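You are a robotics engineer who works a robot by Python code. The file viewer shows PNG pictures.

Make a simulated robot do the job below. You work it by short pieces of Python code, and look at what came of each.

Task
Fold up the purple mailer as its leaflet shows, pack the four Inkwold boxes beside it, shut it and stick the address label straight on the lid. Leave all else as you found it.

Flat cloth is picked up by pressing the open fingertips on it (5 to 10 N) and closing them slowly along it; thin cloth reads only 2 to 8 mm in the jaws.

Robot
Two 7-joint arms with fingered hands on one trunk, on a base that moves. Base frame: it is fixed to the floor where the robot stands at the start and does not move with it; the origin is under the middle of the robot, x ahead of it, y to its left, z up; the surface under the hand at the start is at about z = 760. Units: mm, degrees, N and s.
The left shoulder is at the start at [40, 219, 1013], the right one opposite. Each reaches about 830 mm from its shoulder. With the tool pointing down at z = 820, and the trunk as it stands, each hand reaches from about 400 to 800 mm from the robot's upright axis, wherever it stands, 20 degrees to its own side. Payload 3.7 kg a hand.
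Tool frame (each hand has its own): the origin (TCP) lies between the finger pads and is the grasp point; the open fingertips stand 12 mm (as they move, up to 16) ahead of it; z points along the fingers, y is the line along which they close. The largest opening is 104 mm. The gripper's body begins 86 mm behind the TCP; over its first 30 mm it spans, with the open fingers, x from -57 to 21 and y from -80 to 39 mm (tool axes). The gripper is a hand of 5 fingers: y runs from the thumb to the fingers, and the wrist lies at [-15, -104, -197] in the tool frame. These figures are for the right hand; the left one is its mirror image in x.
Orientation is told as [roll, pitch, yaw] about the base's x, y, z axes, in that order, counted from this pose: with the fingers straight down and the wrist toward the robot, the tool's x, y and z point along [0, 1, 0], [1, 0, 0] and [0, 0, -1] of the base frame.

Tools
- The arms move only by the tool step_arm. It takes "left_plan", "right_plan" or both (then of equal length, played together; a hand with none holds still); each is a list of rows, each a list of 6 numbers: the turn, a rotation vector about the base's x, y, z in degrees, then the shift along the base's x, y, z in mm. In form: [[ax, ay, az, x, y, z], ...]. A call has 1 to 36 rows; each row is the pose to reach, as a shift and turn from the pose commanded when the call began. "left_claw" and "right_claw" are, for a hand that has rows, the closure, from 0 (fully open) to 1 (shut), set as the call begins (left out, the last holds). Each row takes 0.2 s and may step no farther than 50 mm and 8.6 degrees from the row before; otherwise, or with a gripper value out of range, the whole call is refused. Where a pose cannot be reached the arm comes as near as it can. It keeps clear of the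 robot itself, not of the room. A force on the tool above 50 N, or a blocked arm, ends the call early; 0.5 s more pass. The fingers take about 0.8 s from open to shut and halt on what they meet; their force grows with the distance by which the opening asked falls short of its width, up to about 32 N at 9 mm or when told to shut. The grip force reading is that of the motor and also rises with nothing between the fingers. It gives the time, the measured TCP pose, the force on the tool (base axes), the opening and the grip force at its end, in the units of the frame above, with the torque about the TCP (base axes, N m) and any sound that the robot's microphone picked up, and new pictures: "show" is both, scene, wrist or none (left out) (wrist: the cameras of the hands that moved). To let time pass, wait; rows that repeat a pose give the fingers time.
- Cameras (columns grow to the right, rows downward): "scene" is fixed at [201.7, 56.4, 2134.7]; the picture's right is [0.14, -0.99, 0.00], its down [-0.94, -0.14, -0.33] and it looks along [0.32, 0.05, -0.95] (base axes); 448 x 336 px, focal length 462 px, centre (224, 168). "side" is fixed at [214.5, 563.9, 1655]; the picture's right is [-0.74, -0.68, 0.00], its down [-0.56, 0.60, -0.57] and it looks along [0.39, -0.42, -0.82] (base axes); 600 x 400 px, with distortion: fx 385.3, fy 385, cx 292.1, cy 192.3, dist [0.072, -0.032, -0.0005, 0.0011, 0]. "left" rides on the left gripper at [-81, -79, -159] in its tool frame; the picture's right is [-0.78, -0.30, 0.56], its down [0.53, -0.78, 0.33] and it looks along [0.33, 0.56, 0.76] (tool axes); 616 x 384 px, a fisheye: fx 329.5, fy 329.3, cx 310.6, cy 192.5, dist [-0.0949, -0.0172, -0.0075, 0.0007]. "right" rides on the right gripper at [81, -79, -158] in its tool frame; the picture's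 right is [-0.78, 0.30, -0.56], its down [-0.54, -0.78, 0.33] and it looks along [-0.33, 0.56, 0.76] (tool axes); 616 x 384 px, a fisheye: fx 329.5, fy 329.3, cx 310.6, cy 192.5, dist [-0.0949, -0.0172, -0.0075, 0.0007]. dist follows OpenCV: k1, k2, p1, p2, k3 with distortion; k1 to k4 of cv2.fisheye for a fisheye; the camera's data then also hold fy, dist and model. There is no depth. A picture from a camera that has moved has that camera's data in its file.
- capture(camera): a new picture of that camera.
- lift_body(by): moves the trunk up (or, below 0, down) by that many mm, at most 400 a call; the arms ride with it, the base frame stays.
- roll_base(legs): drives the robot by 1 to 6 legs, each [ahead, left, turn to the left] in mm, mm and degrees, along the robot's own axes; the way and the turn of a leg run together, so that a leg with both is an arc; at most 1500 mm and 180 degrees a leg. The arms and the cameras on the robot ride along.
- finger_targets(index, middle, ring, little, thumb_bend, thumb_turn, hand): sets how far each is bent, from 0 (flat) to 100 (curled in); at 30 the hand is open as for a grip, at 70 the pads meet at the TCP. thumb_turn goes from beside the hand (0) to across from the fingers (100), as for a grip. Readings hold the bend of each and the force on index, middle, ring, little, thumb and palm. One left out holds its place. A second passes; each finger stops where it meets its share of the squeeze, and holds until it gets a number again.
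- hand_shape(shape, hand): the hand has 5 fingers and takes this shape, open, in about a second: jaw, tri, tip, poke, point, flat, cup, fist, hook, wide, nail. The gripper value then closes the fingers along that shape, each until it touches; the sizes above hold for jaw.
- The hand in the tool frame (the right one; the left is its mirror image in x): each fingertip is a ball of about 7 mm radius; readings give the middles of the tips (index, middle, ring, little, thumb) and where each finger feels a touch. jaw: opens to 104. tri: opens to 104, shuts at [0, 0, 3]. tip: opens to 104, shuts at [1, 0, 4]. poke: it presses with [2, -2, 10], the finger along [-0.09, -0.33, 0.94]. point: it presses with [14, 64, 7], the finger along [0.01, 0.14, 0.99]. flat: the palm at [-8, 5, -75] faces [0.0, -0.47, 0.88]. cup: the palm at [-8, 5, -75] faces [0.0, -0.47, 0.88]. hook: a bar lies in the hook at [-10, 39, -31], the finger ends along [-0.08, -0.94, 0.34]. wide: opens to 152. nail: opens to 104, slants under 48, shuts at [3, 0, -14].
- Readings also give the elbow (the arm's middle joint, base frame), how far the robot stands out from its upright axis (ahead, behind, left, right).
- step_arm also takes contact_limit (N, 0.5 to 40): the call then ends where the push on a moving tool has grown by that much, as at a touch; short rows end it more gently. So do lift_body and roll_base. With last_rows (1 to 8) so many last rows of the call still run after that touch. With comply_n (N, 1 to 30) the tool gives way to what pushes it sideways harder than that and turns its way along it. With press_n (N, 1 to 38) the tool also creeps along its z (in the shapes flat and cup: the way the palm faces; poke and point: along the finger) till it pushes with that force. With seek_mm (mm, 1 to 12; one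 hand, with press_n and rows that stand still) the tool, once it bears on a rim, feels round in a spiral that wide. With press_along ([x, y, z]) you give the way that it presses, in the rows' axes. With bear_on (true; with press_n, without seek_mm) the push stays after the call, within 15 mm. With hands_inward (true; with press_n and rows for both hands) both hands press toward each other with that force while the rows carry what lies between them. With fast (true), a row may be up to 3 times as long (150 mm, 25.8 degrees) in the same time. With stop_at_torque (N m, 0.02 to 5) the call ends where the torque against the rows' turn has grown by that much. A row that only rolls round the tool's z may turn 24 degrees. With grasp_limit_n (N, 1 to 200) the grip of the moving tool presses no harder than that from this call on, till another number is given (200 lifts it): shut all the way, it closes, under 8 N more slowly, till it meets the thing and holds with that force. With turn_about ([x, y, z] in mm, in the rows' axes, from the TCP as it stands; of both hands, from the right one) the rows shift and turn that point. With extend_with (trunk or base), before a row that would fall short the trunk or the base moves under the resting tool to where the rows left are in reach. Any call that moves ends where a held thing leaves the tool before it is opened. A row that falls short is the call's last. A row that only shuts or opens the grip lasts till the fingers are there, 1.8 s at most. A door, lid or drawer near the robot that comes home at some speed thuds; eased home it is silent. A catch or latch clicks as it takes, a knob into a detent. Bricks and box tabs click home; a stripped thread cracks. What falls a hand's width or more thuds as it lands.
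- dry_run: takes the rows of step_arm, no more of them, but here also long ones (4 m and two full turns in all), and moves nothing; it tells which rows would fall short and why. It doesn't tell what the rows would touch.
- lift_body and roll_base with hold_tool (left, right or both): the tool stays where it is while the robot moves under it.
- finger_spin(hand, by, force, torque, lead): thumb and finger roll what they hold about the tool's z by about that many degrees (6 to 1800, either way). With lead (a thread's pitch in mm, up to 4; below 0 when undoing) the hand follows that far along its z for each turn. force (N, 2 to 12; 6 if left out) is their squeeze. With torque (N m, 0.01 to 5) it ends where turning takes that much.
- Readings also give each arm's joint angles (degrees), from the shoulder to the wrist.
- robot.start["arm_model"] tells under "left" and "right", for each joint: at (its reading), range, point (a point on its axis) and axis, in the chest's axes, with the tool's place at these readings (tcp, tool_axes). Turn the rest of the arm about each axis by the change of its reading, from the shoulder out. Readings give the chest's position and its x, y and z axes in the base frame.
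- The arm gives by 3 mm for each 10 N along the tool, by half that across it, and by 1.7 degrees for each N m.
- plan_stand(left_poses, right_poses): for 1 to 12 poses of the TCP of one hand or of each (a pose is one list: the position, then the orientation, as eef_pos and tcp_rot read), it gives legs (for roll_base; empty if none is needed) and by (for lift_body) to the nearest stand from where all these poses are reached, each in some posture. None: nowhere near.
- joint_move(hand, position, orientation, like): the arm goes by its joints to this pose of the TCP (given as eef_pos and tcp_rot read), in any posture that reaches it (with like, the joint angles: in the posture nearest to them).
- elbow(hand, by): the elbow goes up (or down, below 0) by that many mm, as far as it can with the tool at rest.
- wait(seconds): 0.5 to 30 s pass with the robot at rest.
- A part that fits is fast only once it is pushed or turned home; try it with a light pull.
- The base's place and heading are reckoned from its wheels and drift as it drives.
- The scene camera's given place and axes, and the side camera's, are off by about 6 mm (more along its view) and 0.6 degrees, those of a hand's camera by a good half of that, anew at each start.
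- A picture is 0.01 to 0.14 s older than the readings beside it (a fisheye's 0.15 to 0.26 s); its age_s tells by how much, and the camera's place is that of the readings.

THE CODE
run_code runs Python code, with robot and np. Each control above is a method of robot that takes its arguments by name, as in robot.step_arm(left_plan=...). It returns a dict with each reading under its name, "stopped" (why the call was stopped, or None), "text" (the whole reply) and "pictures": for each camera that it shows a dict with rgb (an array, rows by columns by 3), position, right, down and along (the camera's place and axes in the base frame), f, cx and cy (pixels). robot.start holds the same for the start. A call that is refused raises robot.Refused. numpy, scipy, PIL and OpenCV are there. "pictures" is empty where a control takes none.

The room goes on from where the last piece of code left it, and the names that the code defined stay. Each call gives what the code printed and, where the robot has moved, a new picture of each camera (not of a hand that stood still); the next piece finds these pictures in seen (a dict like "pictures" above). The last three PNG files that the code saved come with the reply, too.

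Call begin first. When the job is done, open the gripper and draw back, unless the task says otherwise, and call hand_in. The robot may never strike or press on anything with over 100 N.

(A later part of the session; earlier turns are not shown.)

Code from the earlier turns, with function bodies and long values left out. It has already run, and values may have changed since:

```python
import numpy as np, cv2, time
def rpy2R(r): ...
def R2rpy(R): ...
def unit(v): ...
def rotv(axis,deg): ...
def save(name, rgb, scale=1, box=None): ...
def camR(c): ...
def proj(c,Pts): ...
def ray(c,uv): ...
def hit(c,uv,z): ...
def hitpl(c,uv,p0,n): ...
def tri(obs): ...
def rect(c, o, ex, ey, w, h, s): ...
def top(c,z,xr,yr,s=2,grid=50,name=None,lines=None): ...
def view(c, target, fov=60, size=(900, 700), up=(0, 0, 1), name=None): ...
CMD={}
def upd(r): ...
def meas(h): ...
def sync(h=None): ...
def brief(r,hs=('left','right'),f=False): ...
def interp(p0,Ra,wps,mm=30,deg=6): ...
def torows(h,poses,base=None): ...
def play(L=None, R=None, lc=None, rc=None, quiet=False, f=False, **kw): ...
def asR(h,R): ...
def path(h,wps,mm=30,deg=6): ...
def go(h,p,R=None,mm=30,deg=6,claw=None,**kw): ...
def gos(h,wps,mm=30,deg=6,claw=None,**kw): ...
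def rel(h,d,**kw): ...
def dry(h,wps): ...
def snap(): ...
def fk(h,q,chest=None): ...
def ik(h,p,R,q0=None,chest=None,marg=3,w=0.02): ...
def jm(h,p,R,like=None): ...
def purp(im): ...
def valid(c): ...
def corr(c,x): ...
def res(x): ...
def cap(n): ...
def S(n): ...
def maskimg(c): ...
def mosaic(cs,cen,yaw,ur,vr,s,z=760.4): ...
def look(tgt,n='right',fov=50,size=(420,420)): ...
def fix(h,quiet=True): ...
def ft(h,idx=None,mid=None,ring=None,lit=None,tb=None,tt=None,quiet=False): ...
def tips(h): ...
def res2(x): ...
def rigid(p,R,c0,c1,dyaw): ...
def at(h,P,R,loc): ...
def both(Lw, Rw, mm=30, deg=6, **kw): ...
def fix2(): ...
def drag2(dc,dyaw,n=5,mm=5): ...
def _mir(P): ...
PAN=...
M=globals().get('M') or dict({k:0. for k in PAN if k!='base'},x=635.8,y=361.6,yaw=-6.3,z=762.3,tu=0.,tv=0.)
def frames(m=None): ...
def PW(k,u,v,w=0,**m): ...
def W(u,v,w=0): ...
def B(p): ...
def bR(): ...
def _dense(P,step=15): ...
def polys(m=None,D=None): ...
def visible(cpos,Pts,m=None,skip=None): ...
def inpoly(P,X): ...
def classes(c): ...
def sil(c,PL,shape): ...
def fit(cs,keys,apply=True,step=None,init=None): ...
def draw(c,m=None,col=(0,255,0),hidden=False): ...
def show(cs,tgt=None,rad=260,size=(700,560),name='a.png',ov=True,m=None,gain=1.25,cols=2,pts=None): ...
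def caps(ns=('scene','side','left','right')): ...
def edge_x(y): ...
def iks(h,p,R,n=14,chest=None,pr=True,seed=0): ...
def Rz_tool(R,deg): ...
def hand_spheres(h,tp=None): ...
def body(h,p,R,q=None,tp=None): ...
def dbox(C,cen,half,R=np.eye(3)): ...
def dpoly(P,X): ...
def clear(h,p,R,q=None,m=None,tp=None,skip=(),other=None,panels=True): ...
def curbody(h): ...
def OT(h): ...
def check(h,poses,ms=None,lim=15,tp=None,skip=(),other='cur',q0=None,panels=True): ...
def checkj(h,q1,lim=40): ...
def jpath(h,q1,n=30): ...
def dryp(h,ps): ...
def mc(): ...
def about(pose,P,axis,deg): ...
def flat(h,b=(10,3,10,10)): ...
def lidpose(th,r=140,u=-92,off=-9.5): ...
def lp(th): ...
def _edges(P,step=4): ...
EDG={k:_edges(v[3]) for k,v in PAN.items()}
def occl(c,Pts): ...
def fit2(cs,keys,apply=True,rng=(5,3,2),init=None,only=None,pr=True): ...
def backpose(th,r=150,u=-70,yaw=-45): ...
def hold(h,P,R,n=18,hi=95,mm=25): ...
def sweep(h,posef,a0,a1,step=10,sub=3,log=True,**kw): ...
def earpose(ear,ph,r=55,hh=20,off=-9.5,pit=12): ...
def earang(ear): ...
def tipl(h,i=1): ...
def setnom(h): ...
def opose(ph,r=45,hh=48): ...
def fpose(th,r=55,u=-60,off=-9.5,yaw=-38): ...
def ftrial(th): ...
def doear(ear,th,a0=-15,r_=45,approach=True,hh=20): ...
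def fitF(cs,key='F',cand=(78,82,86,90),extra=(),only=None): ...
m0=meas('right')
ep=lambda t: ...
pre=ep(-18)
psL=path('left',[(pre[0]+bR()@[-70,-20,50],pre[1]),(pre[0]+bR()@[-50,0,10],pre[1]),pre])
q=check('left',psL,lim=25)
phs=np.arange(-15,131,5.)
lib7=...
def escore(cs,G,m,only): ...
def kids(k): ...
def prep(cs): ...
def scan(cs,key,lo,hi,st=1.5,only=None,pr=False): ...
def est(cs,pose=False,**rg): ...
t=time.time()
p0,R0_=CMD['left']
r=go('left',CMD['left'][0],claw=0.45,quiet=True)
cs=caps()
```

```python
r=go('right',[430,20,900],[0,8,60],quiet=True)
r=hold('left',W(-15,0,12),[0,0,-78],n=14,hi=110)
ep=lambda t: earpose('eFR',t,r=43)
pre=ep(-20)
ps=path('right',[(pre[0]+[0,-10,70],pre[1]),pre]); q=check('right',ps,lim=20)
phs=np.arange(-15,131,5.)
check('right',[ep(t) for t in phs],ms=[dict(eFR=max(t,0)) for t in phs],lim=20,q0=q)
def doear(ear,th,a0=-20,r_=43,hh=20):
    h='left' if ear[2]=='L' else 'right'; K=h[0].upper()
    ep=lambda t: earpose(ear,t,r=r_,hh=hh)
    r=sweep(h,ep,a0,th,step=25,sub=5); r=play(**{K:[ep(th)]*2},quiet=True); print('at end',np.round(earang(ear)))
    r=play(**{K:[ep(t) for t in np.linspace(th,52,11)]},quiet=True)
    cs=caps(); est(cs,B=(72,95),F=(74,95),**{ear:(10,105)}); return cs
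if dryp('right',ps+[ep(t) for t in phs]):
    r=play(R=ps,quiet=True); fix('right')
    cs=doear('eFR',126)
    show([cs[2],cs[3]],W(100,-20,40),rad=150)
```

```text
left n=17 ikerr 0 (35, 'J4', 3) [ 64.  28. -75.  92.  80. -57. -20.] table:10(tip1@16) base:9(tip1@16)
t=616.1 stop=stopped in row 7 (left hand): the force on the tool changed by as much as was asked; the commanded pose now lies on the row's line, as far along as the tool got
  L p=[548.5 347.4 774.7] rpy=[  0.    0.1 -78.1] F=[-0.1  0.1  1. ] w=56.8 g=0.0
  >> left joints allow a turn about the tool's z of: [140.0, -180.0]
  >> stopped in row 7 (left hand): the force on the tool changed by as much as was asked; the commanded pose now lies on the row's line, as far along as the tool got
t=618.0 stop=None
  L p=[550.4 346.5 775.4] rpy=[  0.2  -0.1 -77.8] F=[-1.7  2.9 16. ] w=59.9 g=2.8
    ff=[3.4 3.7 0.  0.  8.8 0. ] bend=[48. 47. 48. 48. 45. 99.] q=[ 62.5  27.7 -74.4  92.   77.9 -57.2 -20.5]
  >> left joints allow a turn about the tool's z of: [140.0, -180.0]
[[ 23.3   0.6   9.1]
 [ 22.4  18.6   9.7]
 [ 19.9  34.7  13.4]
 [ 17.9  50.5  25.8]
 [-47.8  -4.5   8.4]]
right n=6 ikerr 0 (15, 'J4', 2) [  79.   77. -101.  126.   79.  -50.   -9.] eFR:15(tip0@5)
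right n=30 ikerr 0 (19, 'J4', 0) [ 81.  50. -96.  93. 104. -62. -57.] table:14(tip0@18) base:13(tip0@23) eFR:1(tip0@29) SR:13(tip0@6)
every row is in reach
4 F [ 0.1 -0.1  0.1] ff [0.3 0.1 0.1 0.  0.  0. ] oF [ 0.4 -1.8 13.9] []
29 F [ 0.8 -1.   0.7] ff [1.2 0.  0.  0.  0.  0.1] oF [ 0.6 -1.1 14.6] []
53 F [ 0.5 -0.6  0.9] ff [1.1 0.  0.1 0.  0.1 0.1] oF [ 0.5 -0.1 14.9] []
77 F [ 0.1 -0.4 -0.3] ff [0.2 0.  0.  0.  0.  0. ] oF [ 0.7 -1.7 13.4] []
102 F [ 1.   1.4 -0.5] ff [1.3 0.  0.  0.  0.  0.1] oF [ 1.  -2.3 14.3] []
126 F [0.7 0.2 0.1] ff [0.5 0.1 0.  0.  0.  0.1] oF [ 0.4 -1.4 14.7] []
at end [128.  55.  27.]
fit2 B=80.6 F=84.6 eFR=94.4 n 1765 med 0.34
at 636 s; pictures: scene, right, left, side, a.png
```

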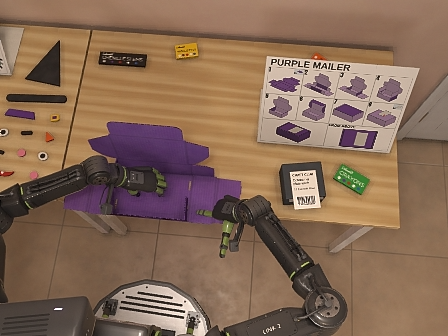

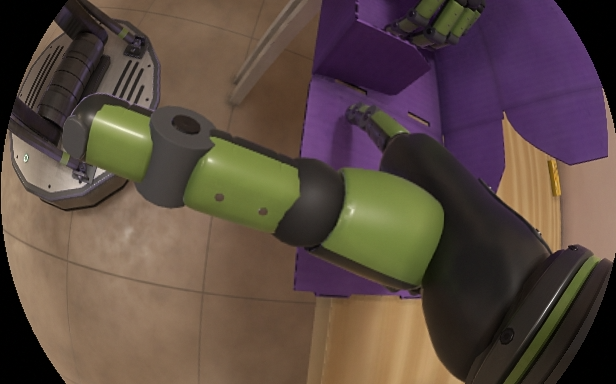

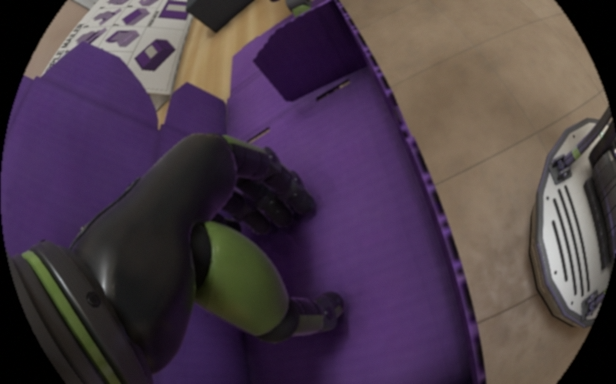

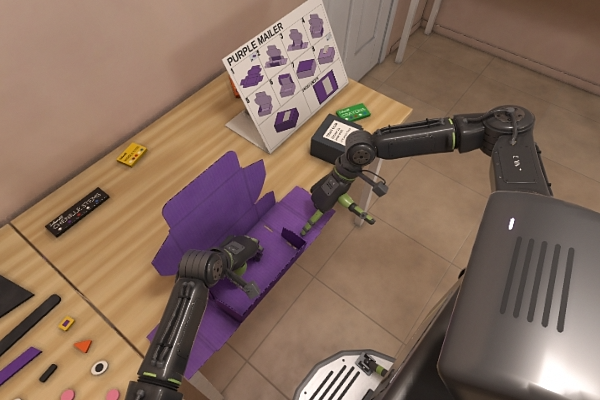

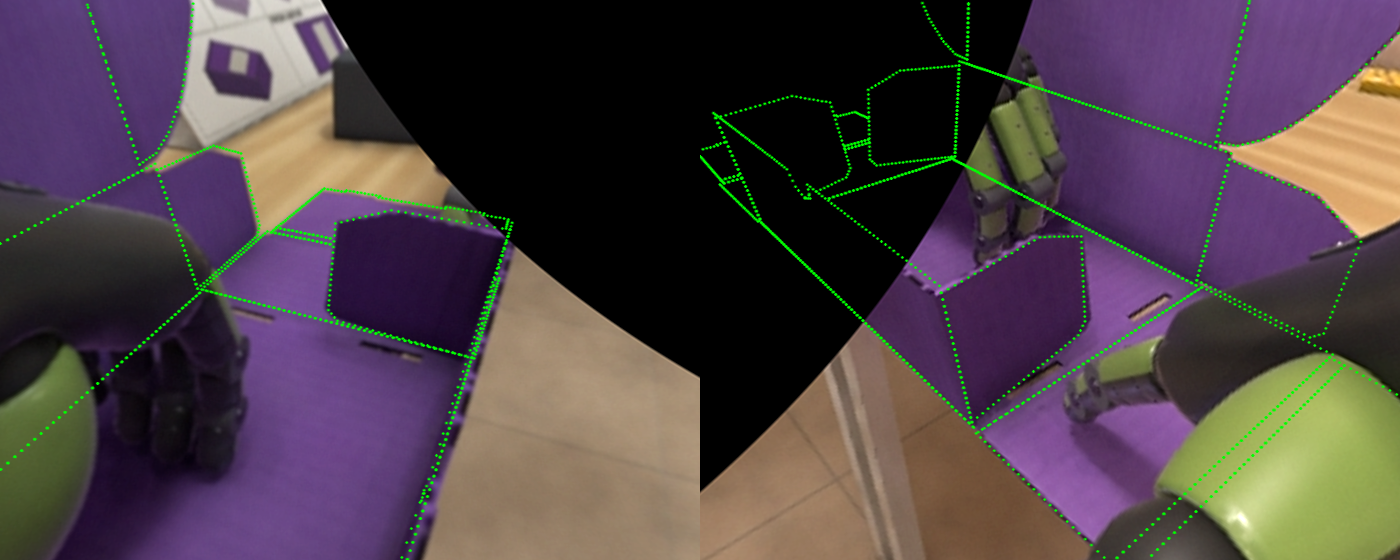

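```python
ep=lambda t: earpose('eBR',t,r=43,hh=18)
pre=ep(-26); p0,R0_=CMD['right']
ps=path('right',[(p0+bR()@[60,10,30],R0_),(pre[0]+bR()@[75,-20,40],pre[1]),(pre[0]+bR()@[55,0,10],pre[1]),pre]); q=check('right',ps,lim=25)
phs=np.arange(-20,125,5.)
check('right',[ep(t) for t in phs],ms=[dict(eBR=max(t,0),B=88) for t in phs],lim=25,q0=q)
if dryp('right',ps+[ep(t) for t in phs]):
    r=play(R=ps,quiet=True); fix('right')
    cs=doear('eBR',120,a0=-26,hh=18)
    show([cs[2],cs[3]],W(100,20,40),rad=150)
```

```text
right n=13 ikerr 18 (6, 'J4', 12) [  79.   11.  -87.    8.  111.  -87. -112.] table:12(tip0@12) eBR:14(tip0@11) SR:22(tip0@0)
right n=29 ikerr 8 (6, 'J4', 3) [ 77.  49. -92.  89.  97. -58. -38.] table:12(tip0@0) base:10(tip0@24) eBR:0(tip0@6) SR:10(tip0@7) fR:24(palm@28)
right hand would fall short: row 5, 6, 7, 8 (row 5: the arm is stretched; short by 14.0 mm and 2.0 degrees; another posture of the arm reaches the last pose; with extend_with the robot looks for a place from which the rows are in reach)
at 636 s; pictures: scene, side
```

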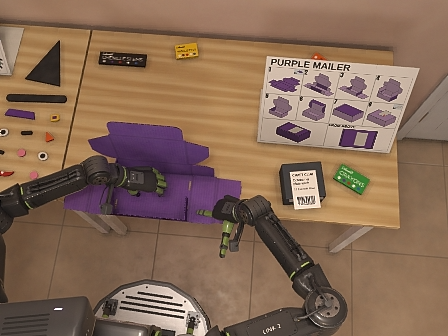

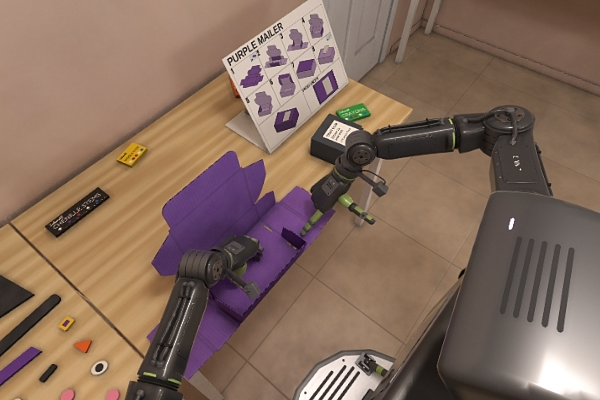

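```python
def earpose(ear,ph,r=55,hh=20,off=-9.5,pit=12):
    h='left' if ear[2]=='L' else 'right'; su=-1 if h=='left' else 1; sv=-1 if ear[1]=='F' else 1
    P=PW(ear,su*(113.4+r),sv*(74+hh),off,**{ear:ph,'F':90,'B':88,'z':762.3})
    yaw=np.interp(ph,[0,70,128],[55,75,90]) if sv<0 else np.interp(ph,[0,50,128],[91,82,68])
    return at(h,P,[0,pit,M['yaw']+su*yaw],tipl(h,0))
pre=ep(-22); p0,R0_=CMD['right']
ps=path('right',[(p0+bR()@[60,10,30],R0_),(pre[0]+bR()@[65,-20,40],pre[1]),(pre[0]+bR()@[50,0,10],pre[1]),pre]); q=check('right',ps,lim=25)
check('right',[ep(t) for t in phs],ms=[dict(eBR=max(t,0),B=88) for t in phs],lim=25,q0=q)
if dryp('right',ps+[ep(t) for t in phs]):
    r=play(R=ps,quiet=True); fix('right')
    cs=doear('eBR',120,a0=-22,hh=18)
    show([cs[2],cs[3]],W(100,20,40),rad=150)
```

```text
right n=13 ikerr 0 (21, 'J4', 10) [ 78.  26. -87.  34. 111. -79. -90.] table:11(tip0@12) eBR:10(f0@12) SR:22(tip0@0)
right n=29 ikerr 0 (33, 'J4', 0) [ 78.  49. -93.  89.  97. -57. -37.] table:11(tip0@0) base:11(tip0@28) eBR:1(tip0@28) SR:10(tip0@6) fR:23(palm@28)
every row is in reach
2 F [-0.5  0.4  0.5] ff [0.3 0.1 0.  0.  0.1 0. ] oF [ 0.2 -0.6 14.9] []
25 F [0.5 1.3 0.2] ff [1.6 0.  0.  0.  0.  0.1] oF [ 0.1 -2.5 12.5] []
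49 F [ 0.   0.5 -0.2] ff [0.7 0.  0.1 0.1 0.1 0. ] oF [-0.2 -1.1 13.6] []
73 F [ 0.8  0.4 -0.2] ff [0.7 0.  0.  0.  0.1 0.1] oF [-0.  -0.8 13.2] []
96 F [ 1.3 -0.5 -0.3] ff [1.  0.  0.  0.  0.  0.1] oF [ 0.1 -1.  14.5] []
120 F [ 1.4 -0.7 -0.8] ff [1.  0.1 0.  0.  0.  0.1] oF [ 0.5 -0.3 15.4] []
at end [128.  50.  24.]
fit2 B=81.1 F=84.7 eBR=89.8 n 1795 med 0.35
at 655 s; pictures: scene, right, side, a.png
```

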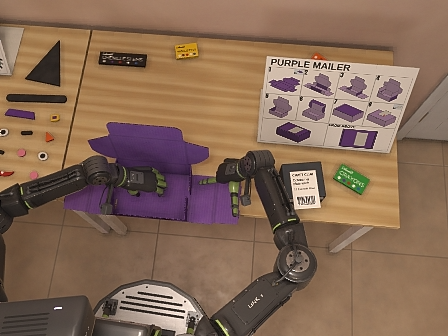

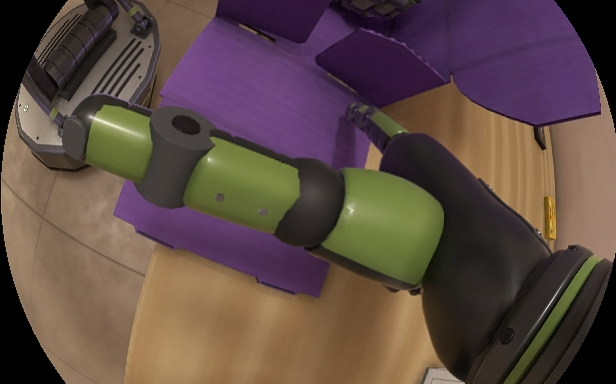

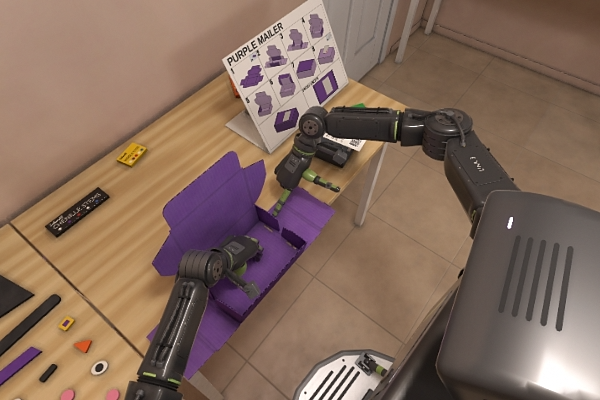

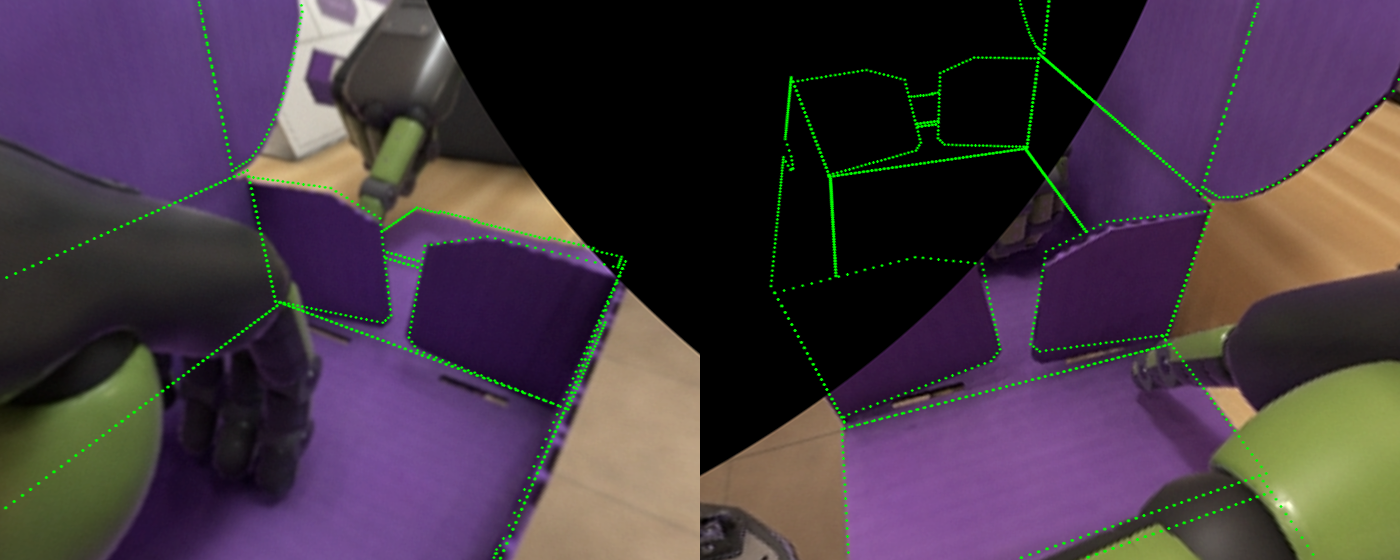

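```python
def opose(ear,ph,r=52,hh=46):
    h='left' if ear[2]=='L' else 'right'; su=-1 if h=='left' else 1; sv=-1 if ear[1]=='F' else 1
    P=PW(ear,su*(113.4+r),sv*(74+hh),8.5,**{ear:ph})
    return at(h,P,[0,34,su*72],tipl(h,0))
p0,R0_=CMD['right']
a=opose('eBR',108); b=opose('eFR',110)
ps=path('right',[(p0+bR()@[30,-30,60],R0_),(a[0]+[0,0,55],a[1]),a],mm=20); check('right',ps,lim=20)
ps2=interp(*a,[opose('eBR',79),a,(a[0]+[0,0,35],a[1]),(b[0]+[0,0,35],b[1]),b,opose('eFR',79),b,(b[0]+[0,0,55],b[1])],mm=6); check('right',ps2,lim=20,skip=['eBR','eFR'])
if dryp('right',ps+ps2[::3]):
    r=play(R=ps,quiet=True); fix('right'); r=play(R=ps2)
    def fposeR(th,r=55,u=70): return at('right',PW('F',u,-74-r,-9.5,F=th),[0,-5,55],tipl('right',0))
    pre=fposeR(68)
    ps=path('right',[(pre[0]+bR()@[30,-20,70],pre[1]),pre]); check('right',ps,lim=20)
    r=play(R=ps,quiet=True); fix('right')
    r=play(R=[fposeR(t) for t in [74,80,84,88,91,93,94,94,90,84,76,68]])
    cs=caps(); est(cs,B=(72,95),F=(76,95),eFR=(65,105),eBR=(65,105))
    show([cs[2],cs[3]],W(100,0,40),rad=150)
```

```text
right n=13 ikerr 0 (29, 'J6', 9) [ 91.  35. -98.  85.  93. -80. -23.] eBR:12(f0@12) fR:7(f3@12)
right n=54 ikerr 0 (30, 'J6', 53) [ 97.  43. -96. 103.  95. -85. -12.] fR:7(f3@9)
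every row is in reach
t=670.6 stop=None
  R p=[501.8 151.7 900.3] rpy=[ 0.1 34.2 72.2] F=[ 0.4  0.5 -0.2] w=168.8 g=0.0
  >> right joints allow a turn about the tool's z of: [180.0, -120.0]
right n=11 ikerr 2 (3, 'J4', 7) [  73.   75. -105.  134.   52.  -31.   17.] F:15(tip0@10)
t=677.2 stop=None
  R p=[406.4 176.8 777.1] rpy=[ 0.1 -5.  54.8] F=[ 0.  -0.6  0.8] w=168.5 g=0.1
  >> right joints allow a turn about the tool's z of: [30.0, 0.0]
fit2 B=80.9 F=92.9 eFR=85.3 eBR=83.9 n 1597 med 0.45
at 677 s; pictures: scene, right, side, a.png
```

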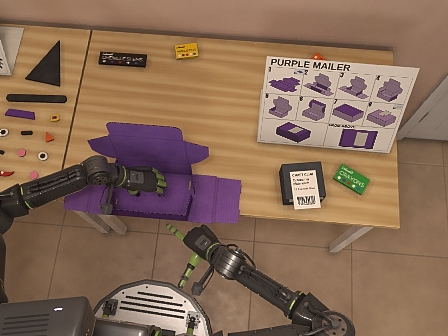

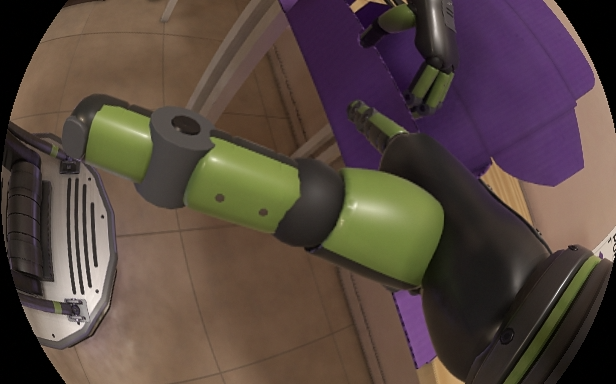

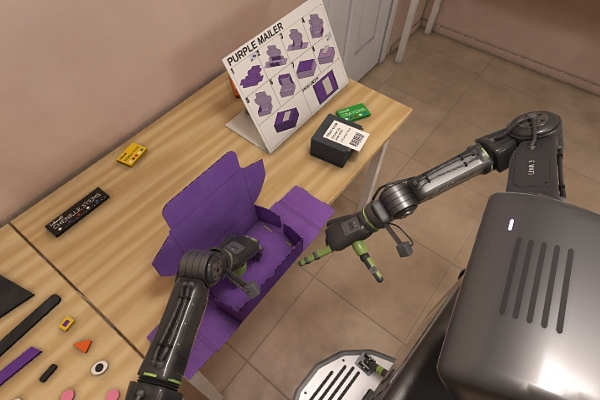

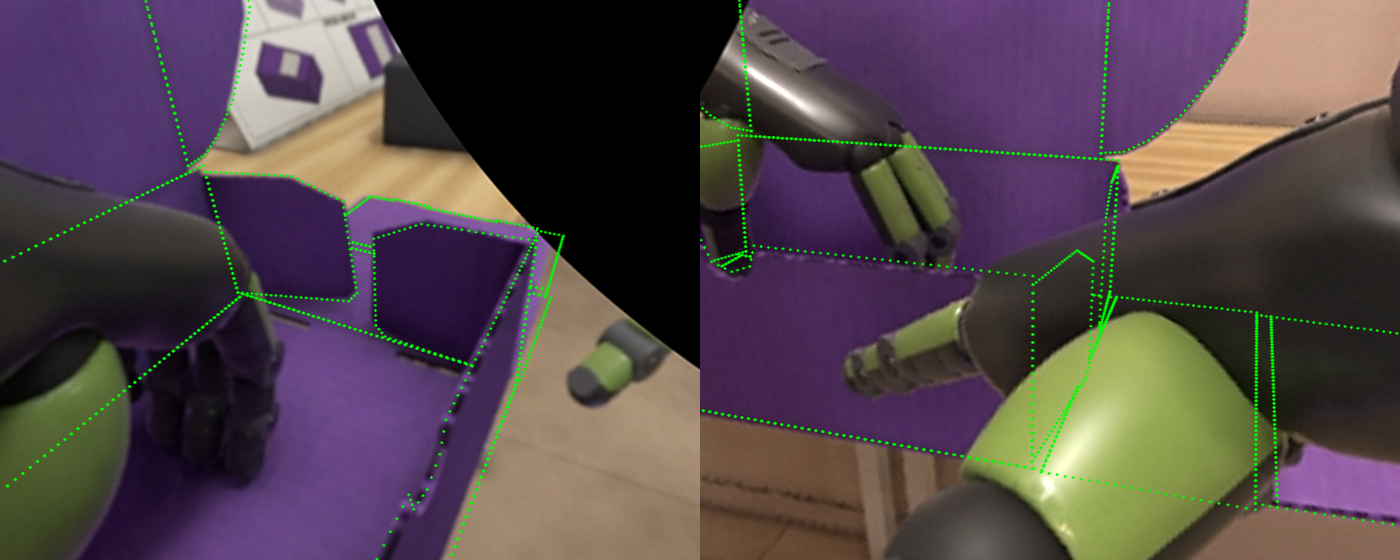

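```python
def spose(side,th,r=68,v=-56,off=-9.5,yaw=38):
    h='left' if side=='L' else 'right'; su=-1 if h=='left' else 1
    P=PW('S'+side,su*(117+r),v,off,**{'S'+side:th,'z':762.3})
    return at(h,P,[0,np.interp(th,[0,40,90],[-40,-32,-15]),M['yaw']+su*np.interp(th,[20,80],[yaw,yaw+25])],tipl(h,0))
sp=lambda t: spose('R',t)
pre=sp(-12); pre0=(pre[0]+bR()@[25,-45,0],pre[1]); p0,R0_=CMD['right']
ps=path('right',[(p0+bR()@[90,-15,0],R0_),(pre0[0]+[0,0,40],pre0[1]),pre0,pre],mm=20); q=check('right',ps,lim=20)
ths=np.arange(-12,92,5.)
check('right',[sp(t) for t in ths],ms=[dict(SR=max(t,0)) for t in ths],lim=20,q0=q)
print({k:(round(v[0]),v[1]) for k,v in clear('left',*meas('left'),m=dict(SR=92)).items() if v[0]<40})
if dryp('right',ps+[sp(t) for t in ths[::2]]):
    r=play(R=ps,quiet=True); r=fix('right'); brief(r,f=True); print(B(tips('right')))
```

```text
right n=17 ikerr 0 (11, 'J4', 0) [ -20.   37.   -4.   94.  130.  -34. -105.] table:14(tip0@16) SR:11(f0@16) tR:11(f0@16) iR:10(f0@16)
right n=21 ikerr 0 (33, 'J4', 20) [ 14.  67. -30. 111. 104. -46. -54.] table:14(tip0@0) F:13(tip0@20) eFR:4(tip0@20) SR:-2(f0@3) tR:-3(f0@3) iR:-3(f0@3)
{'table': (3, 'tip0'), 'base': (1, 'tip0'), 'B': (20, 'tip3'), 'lid': (26, 'f3')}
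every row is in reach
t=683.8 stop=None
  L p=[550.9 346.1 774.3] rpy=[  0.5  -0.4 -77.9] F=[ 1.2 -1.5 13.8] w=54.1 g=0.4
    ff=[5.7 1.  0.  0.  7.1 0. ] bend=[ 49.  49.  48.  48.  50. 100.] q=[ 61.8  27.5 -74.4  91.4  77.6 -56.5 -21.1]
  R p=[464.5 103.  657.3] rpy=[  0.  -40.   40.7] F=[-0.5  0.   0.6] w=168.6 g=0.0
    ff=[0.  0.  0.  0.1 0.  0. ] bend=[  0. 100. 100. 100.   0.   0.] q=[-20.5  27.8   5.3  94.1 115.  -42.5 -97.2]
  >> right joints allow a turn about the tool's z of: [100.0, -280.0]
[[ 181.8  -56.9  -22.4]
 [ 261.  -121.3  -66. ]
 [ 276.2 -117.5  -62.6]
 [ 286.6 -113.1  -60.5]
 [ 200.7 -233.8  -65.9]]
at 684 s; pictures: scene, right, side
```

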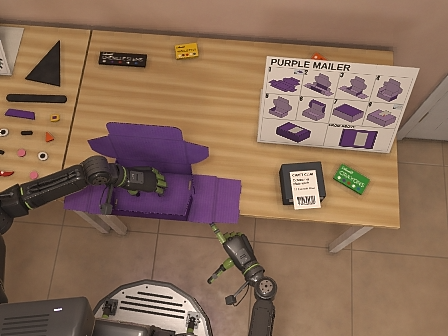

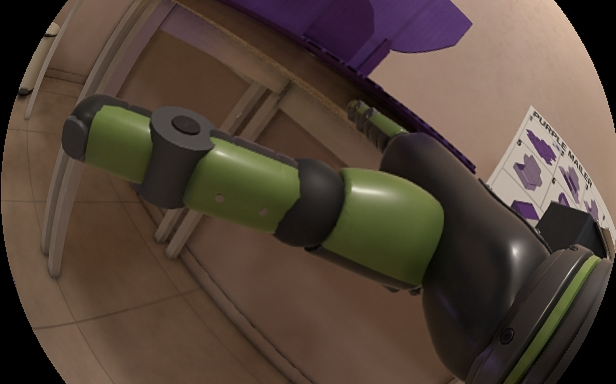

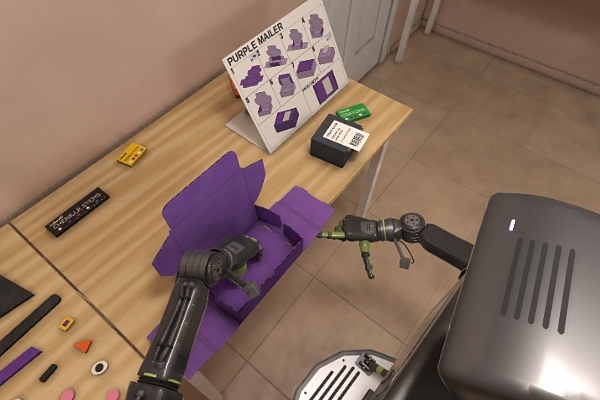

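```python
r=sweep('right',sp,-12,92,step=13,sub=4); print(B(tips('right'))[0])
cs=caps(); M['SR']=88; est(cs,SR=(70,98),tR=(-10,30),B=(72,95),F=(76,95),eFR=(80,105),eBR=(80,105))
show([cs[1],cs[2]],W(100,0,70),rad=150)
```

```text
1 F [-0.5  0.5 -1. ] ff [0.9 0.  0.1 0.1 0.1 0.1] oF [-0.3  0.9 13.1] []
14 F [ 0.2 -0.9  0.2] ff [0.8 0.  0.  0.  0.  0.1] oF [ 0.3  0.7 13.5] []
27 F [ 1.4  0.5 -1. ] ff [2.3 0.  0.1 0.  0.  0. ] oF [-0.4  0.4 14.9] []
40 F [ 2.3  1.8 -1. ] ff [4.5 0.1 0.  0.1 0.  0.1] oF [ 1.  -0.1 14.1] []
53 F [ 2.3 -0.3 -1.7] ff [2.2 0.1 0.  0.  0.  0.1] oF [-0.3 -0.2 13.2] []
66 F [ 0.7 -0.8 -0.1] ff [1.3 0.  0.1 0.  0.  0.1] oF [ 0.9 -1.  14.5] []
79 F [ 1.7 -2.6  1.2] ff [4.8 0.  0.  0.  0.  0. ] oF [ 0.4  0.3 13.9] []
92 F [ 1.7 -0.2 -1.3] ff [1.8 0.  0.  0.  0.  0. ] oF [ 0.2  0.1 14.8] []
[126.6 -46.9  75.1]
fit2 SR=87.6 tR=6.4(?2) B=80.8 F=92.2 eFR=98.8 eBR=96.8 n 1712 med 0.50
at 696 s; pictures: scene, right, side, a.png
```

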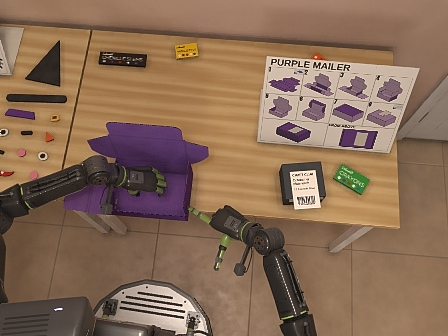

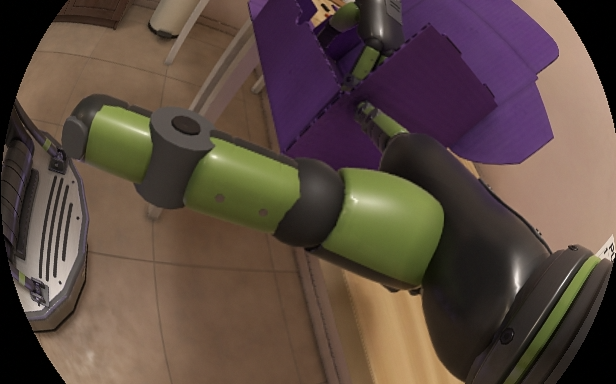

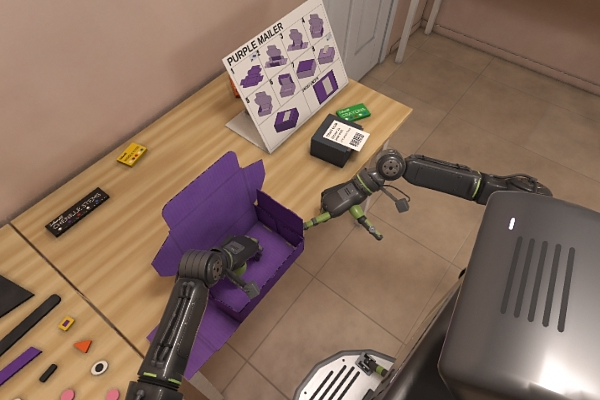

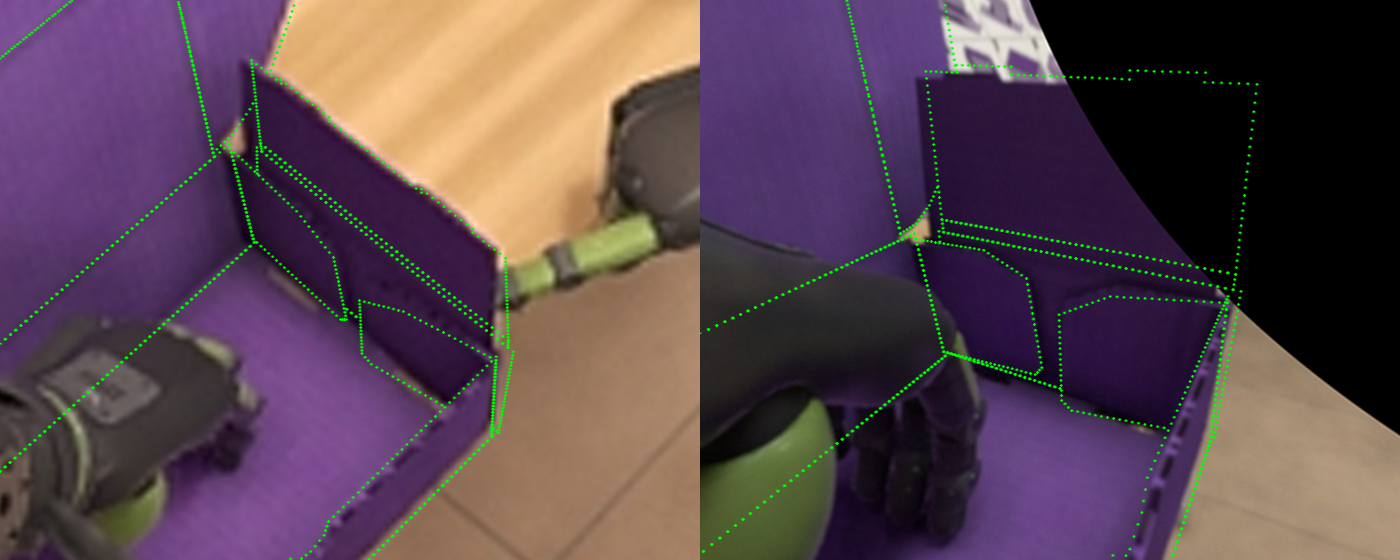

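```python
r=play(R=[sp(t) for t in np.linspace(88,40,12)],quiet=True)
p0,R0_=CMD['right']
r=gos('right',[(p0+bR()@[30,-60,10],R0_),([430,40,900],[0,0,60])],f=True)
M.update(eFR=88,eBR=88,tR=0,SR=60)
cs=caps(); est(cs,pose=True,SR=(45,85),tR=(-10,20),B=(72,95),F=(76,95),eFR=(75,100),eBR=(75,100))
show([cs[1],cs[2]],W(100,0,70),rad=150)
```

```text
t=701.0 stop=None
  R p=[429.6  39.6 899.5] rpy=[-0.1  0.4 59.7] F=[-0.4  0.  -0.1] w=168.5 g=0.0
    ff=[0.  0.  0.  0.1 0.  0. ] bend=[  0. 100. 100. 100.   0.   0.] q=[-37.7  87.   38.7 122.2 108.2 -60.7 -34.6]
  >> right joints allow a turn about the tool's z of: [60.0, -170.0]
fit2 x=551.4 y=335.8 yaw=3.1 SR=55.6 tR=-7.7 B=81.5 F=88.3 eFR=93.9 eBR=94.0(?2) n 1960 med 0.34
at 701 s; pictures: scene, right, side, a.png
```

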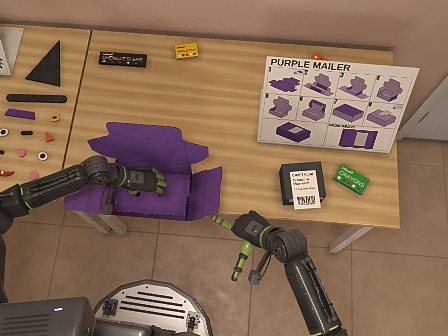

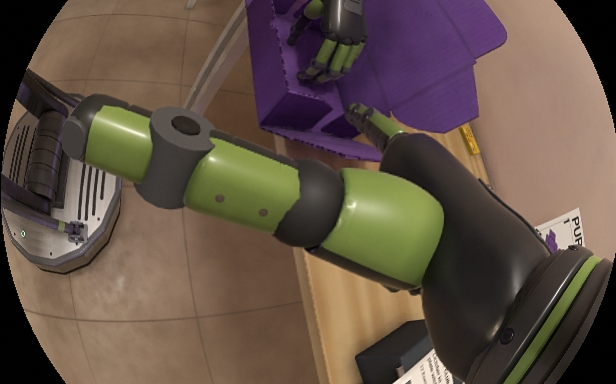

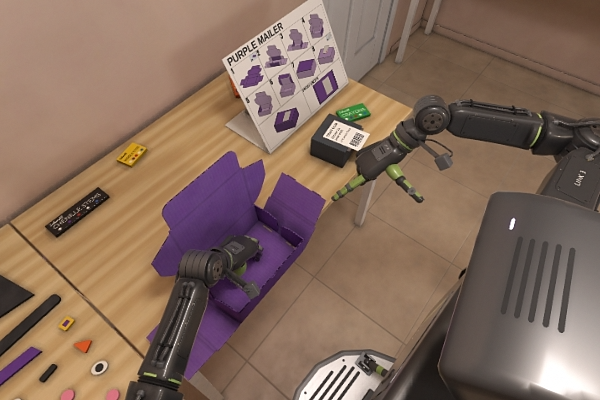

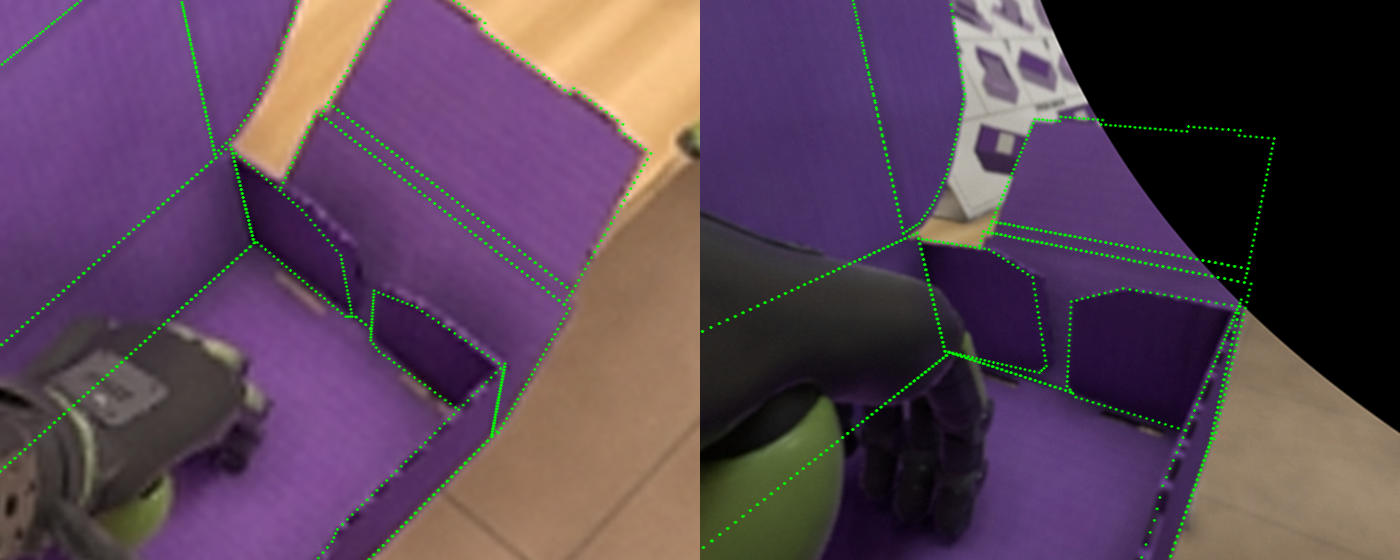

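```python
M.update(SR=52,tR=0,eFR=87,eBR=87,F=87)
sync('left'); r=rel('left',[0,0,10],mm=3,quiet=True); r=gos('left',[(W(-15,0,40),None),(W(-20,-5,115),None),([450,660,900],[0,0,-60])],mm=20,quiet=True)
upd(robot.hand_shape(shape='jaw',hand='right')); upd(robot.hand_shape(shape='jaw',hand='right'))
r=go('right',[450,90,950],[0,0,60],claw=0.45,quiet=True); setnom('right')
r=upd(robot.elbow(hand='right',by=150)); sync(); print(r['right_joint angles'])
cs=caps(); fit2(cs,['x','y','yaw','B','SR'])
for i in range(3): ft('left',0,100,100,100,0,0,quiet=True)
setnom('left')
r=hold('right',W(42,0,12),[0,0,80],n=16,hi=150)
sp=lambda t: spose('L',t)
pre=sp(-12); pre0=(pre[0]+bR()@[-25,-45,0],pre[1])
ps=path('left',[(pre0[0]+[-10,20,110],pre0[1]),pre0,pre],mm=20); q=check('left',ps,lim=20)
ths=np.arange(-12,92,5.)
check('left',[sp(t) for t in ths],ms=[dict(SL=max(t,0)) for t in ths],lim=20,q0=q)
if dryp('left',ps+[sp(t) for t in ths[::2]]):
    r=play(L=ps,quiet=True); r=fix('left'); brief(r,f=True); print(B(tips('left')))
```

```text
right [48.0, 48.0, 48.0, 48.0, 49.0, 100.0] [[5.8, 36.7, 3.8], [-11.0, 34.8, 4.5], [-27.6, 35.5, 0.7], [-42.6, 38.2, -12.0], [0.5, -35.8, 3.1]]
[-11.9, 129.0, -0.9, 123.5, 153.9, -30.8, -57.8]
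fit2 x=550.5 y=335.9 yaw=3.1 B=81.2 SR=51.5 n 3118 med 0.42
left [0.0, 100.0, 100.0, 100.0, 0.0, 3.0] [[-11.5, 96.6, -26.2], [10.0, -7.4, -58.0], [24.1, -10.8, -63.2], [36.6, -9.5, -67.1], [-106.0, -47.4, -89.6]]
right n=16 ikerr 78 (3, 'J2', 5) [-63. 144.  36. 110. 149. -12. -64.] table:10(tip1@15) base:9(tip1@15)
t=720.9 stop=None
  R p=[552.  289.3 908. ] rpy=[-0.1  0.2 79.9] F=[ 0.5  0.6 -0.4] w=56.5 g=0.1
  >> right hand out of reach, approached as far as the arm can: row 11 (row 11: joint 1, 2 at its end (1 is at the shoulder); short by 10.0 mm and 0.0 degrees)
  >> right joints allow a turn about the tool's z of: [10.0, 0.0]
left n=17 ikerr 100 (3, 'J3', 5) [  60.   57. -139.  103.   96.   61.  -31.] table:6(tip0@16) SL:12(f0@16) tL:11(f0@16) iL:10(f0@16)
left n=21 ikerr 0 (3, 'J3', 13) [ 105.   70. -144.  122.  -44.    3.  113.] table:6(tip0@3) F:19(tip0@20) eFL:4(tip0@20) SL:-0(f0@3) tL:-2(f0@3) iL:-2(f0@3)
every row is in reach
t=727.0 stop=None
  L p=[445.3 555.2 655.7] rpy=[ -0.1 -40.4 -34.9] F=[0.  0.5 1. ] w=169.2 g=0.1
    ff=[0.  0.1 0.1 0.1 0.  0. ] bend=[  0. 100. 100. 100.   0.   3.] q=[-26.4  12.3  11.1 102.9  99.7 -41.5 -92.8]
  R p=[551.7 288.9 908.3] rpy=[ 0.1  0.1 80.2] F=[0.2 0.3 0.2] w=56.5 g=0.1
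    ff=[0.1 0.1 0.  0.  0.  0. ] bend=[ 48.  48.  48.  48.  49. 100.] q=[-66.4 146.4  57.6  97.5 132.8 -38.4 -40.7]
  >> left joints allow a turn about the tool's z of: [280.0, -50.0]
[[-180.8  -55.6  -24. ]
 [-259.3 -120.9  -67.2]
 [-274.  -116.9  -65.5]
 [-284.8 -110.4  -61.7]
 [-198.7 -232.3  -68.1]]
at 727 s; pictures: scene, right, left, side
```

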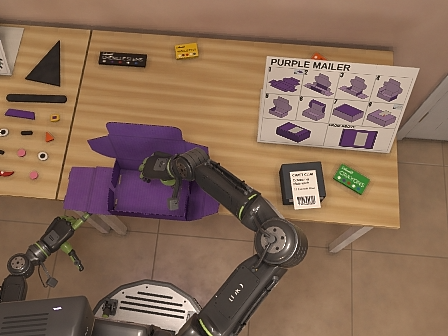

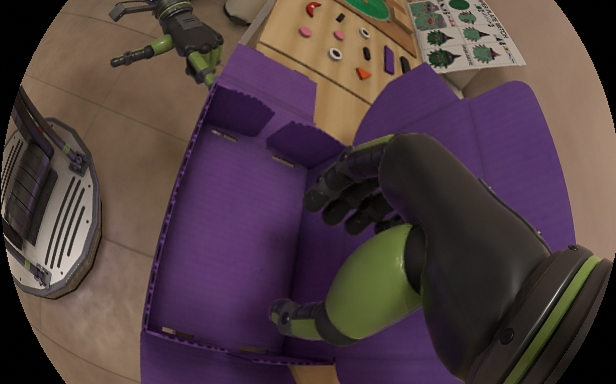

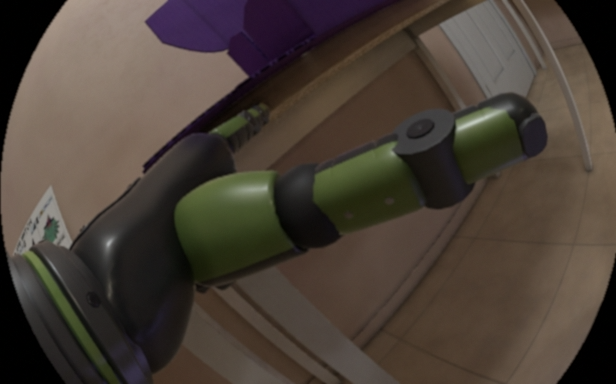

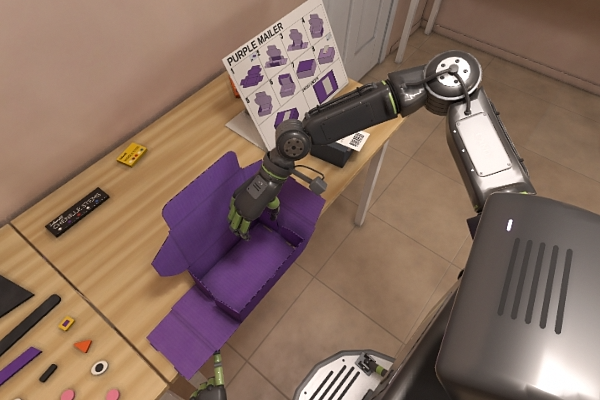

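```python
r=gos('right',[([500,200,960],[0,0,70]),([420,10,950],[0,0,55])],f=True)
p,R=CMD['right']
q1,e=ik('right',p,R,[90,80,-90,115,105,-60,-25]); print(q1,e); c=checkj('right',q1,100)
if c>30:
    r=jm('right',p,R,like=q1)
```

```text
t=730.3 stop=None
  R p=[420.7   9.4 952.5] rpy=[ 0.1 -0.1 55.2] F=[-0.8 -0.2  0. ] w=56.5 g=0.0
    ff=[0.1 0.  0.  0.  0.1 0. ] bend=[ 48.  48.  48.  48.  49. 100.] q=[-26.3  80.6  42.3 120.3 109.1 -75.6 -29.9]
  >> right joints allow a turn about the tool's z of: [170.0, -160.0]
[ 94.9  95.8 -85.2 120.4 113.8 -67.  -32.9] 0.0029690361206668766
joint path iR:92(tip1@9)
t=735.1 stop=None
  R p=[419.1  10.1 954. ] rpy=[ 0.  0. 55.] F=[ 0.4 -0.2  1.3] w=56.5 g=0.0
    ff=[0.1 0.  0.  0.  0.1 0. ] bend=[ 48.  48.  48.  48.  49. 100.] q=[ 75.8  96.8 -66.8 120.7 115.7 -65.3 -33.9]
at 735 s; pictures: scene, right, side
```

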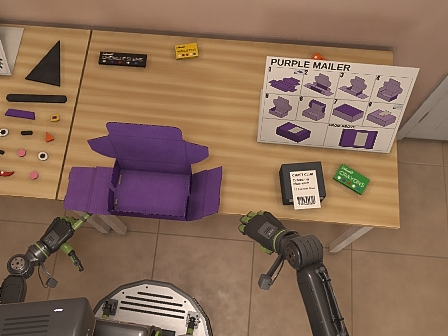

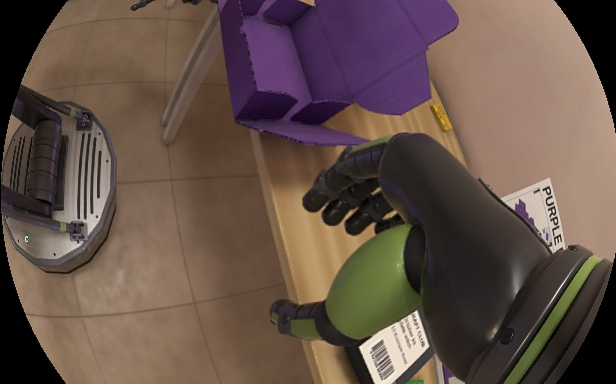

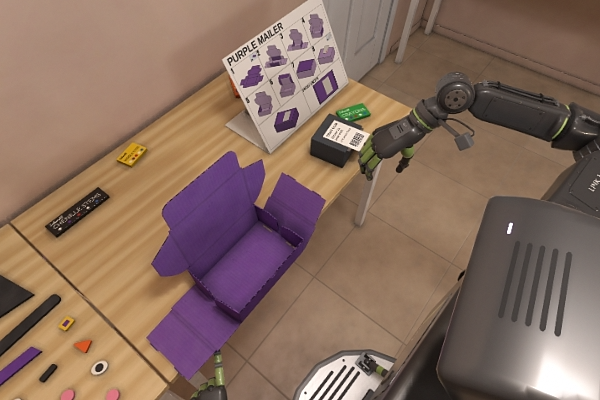

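```python
r=go('right',[500,180,960],[0,0,70],f=True)
r=hold('right',W(42,0,12),[0,0,80],n=16,hi=150)
cs=caps(); fit2(cs,['x','y','yaw','B','F','eFL','eBL'])
if r['right_contact_force'][2]>10 and dryp('left',[sp(t) for t in ths]):
    r=sweep('left',sp,-12,91,step=13,sub=4); print(B(tips('left'))[0],r['left_joint angles'])
    cs=caps(); M['SL']=88; est(cs,SL=(70,98),tL=(-10,30))
    show([cs[1],cs[3]],W(-100,0,70),rad=150,gain=1.8)
```

```text
t=737.0 stop=None
  R p=[502.1 179.6 956.1] rpy=[ 0.2  0.1 70.1] F=[ 0.1  0.3 -0.2] w=56.5 g=0.0
    ff=[0.  0.  0.  0.1 0.  0. ] bend=[ 48.  48.  48.  48.  49. 100.] q=[ 80.5  59.8 -67.6 112.9 102.7 -69.9 -18.8]
  >> right joints allow a turn about the tool's z of: [200.0, -160.0]
right n=12 ikerr 0 (33, 'J4', 0) [ 66.  35. -79.  92.  89. -55. -31.] table:10(tip1@11) base:9(tip1@11)
t=742.9 stop=stopped in row 7 (right hand): the force on the tool changed by as much as was asked; the commanded pose now lies on the row's line, as far along as the tool got
  R p=[552.2 294.5 775.4] rpy=[ 0.1 -0.3 80.4] F=[0.5 0.5 0.1] w=56.7 g=0.1
  >> right joints allow a turn about the tool's z of: [190.0, -140.0]
  >> stopped in row 7 (right hand): the force on the tool changed by as much as was asked; the commanded pose now lies on the row's line, as far along as the tool got
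t=744.8 stop=None
  R p=[554.2 292.6 774.2] rpy=[-0.1  0.1 80.1] F=[-0.7 -2.5 15.5] w=53.1 g=3.5
    ff=[ 3.1  0.   0.   0.  12.1  0. ] bend=[ 51.  51.  48.  48.  49. 100.] q=[ 65.1  35.7 -77.8  91.9  88.6 -55.3 -32.4]
  >> right joints allow a turn about the tool's z of: [190.0, -140.0]
[[11.   2.5  9. ]
 [13.3 19.2  8.9]
 [15.1 36.2 11.2]
 [15.8 51.5 23.9]
 [78.2 -7.5  8.8]]
fit2 x=549.8 y=334.8 yaw=3.0 B=81.1 F=88.5 eFL=85.7 eBL=88.5 n 1968 med 0.36
every row is in reach
1 F [0.  0.3 0.1] ff [0.1 0.1 0.  0.  0.  0. ] oF [ 2.3 -1.7 14.6] []
14 F [ 0.2  0.6 -1.7] ff [1.8 0.  0.  0.  0.  0. ] oF [ 3.2 -1.4 15.1] []
27 F [-1.6 -0.1 -0.4] ff [1.5 0.  0.  0.  0.  0. ] oF [ 3.  -1.2 15.2] []
40 F [-1.5 -0.6  0.1] ff [1.5 0.1 0.  0.1 0.  0. ] oF [ 2.3 -1.  14.8] []
52 F [-0.5 -0.4 -0.4] ff [1.4 0.  0.  0.  0.  0. ] oF [ 1.7 -1.5 16.1] []
65 F [-3.1  3.1  5.5] ff [9.9 0.  0.  0.  0.  0. ] oF [ 1.9 -2.8 15.1] []
78 F [-3.1  2.7  3.6] ff [8.6 0.  0.  0.  0.  0. ] oF [ 2.5 -2.1 17.5] []
91 F [-0.6  1.4  0.8] ff [5.7 0.1 0.1 0.  0.  0.1] oF [ 2.2 -3.7 17.9] []
[-123.1  -53.4   68. ] [-2.9, 43.6, -4.1, 122.0, 75.4, -63.4, -36.3]
fit2 SL=79.3 tL=2.6 n 1605 med 0.55
at 757 s; pictures: scene, right, left, side, a.png
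```

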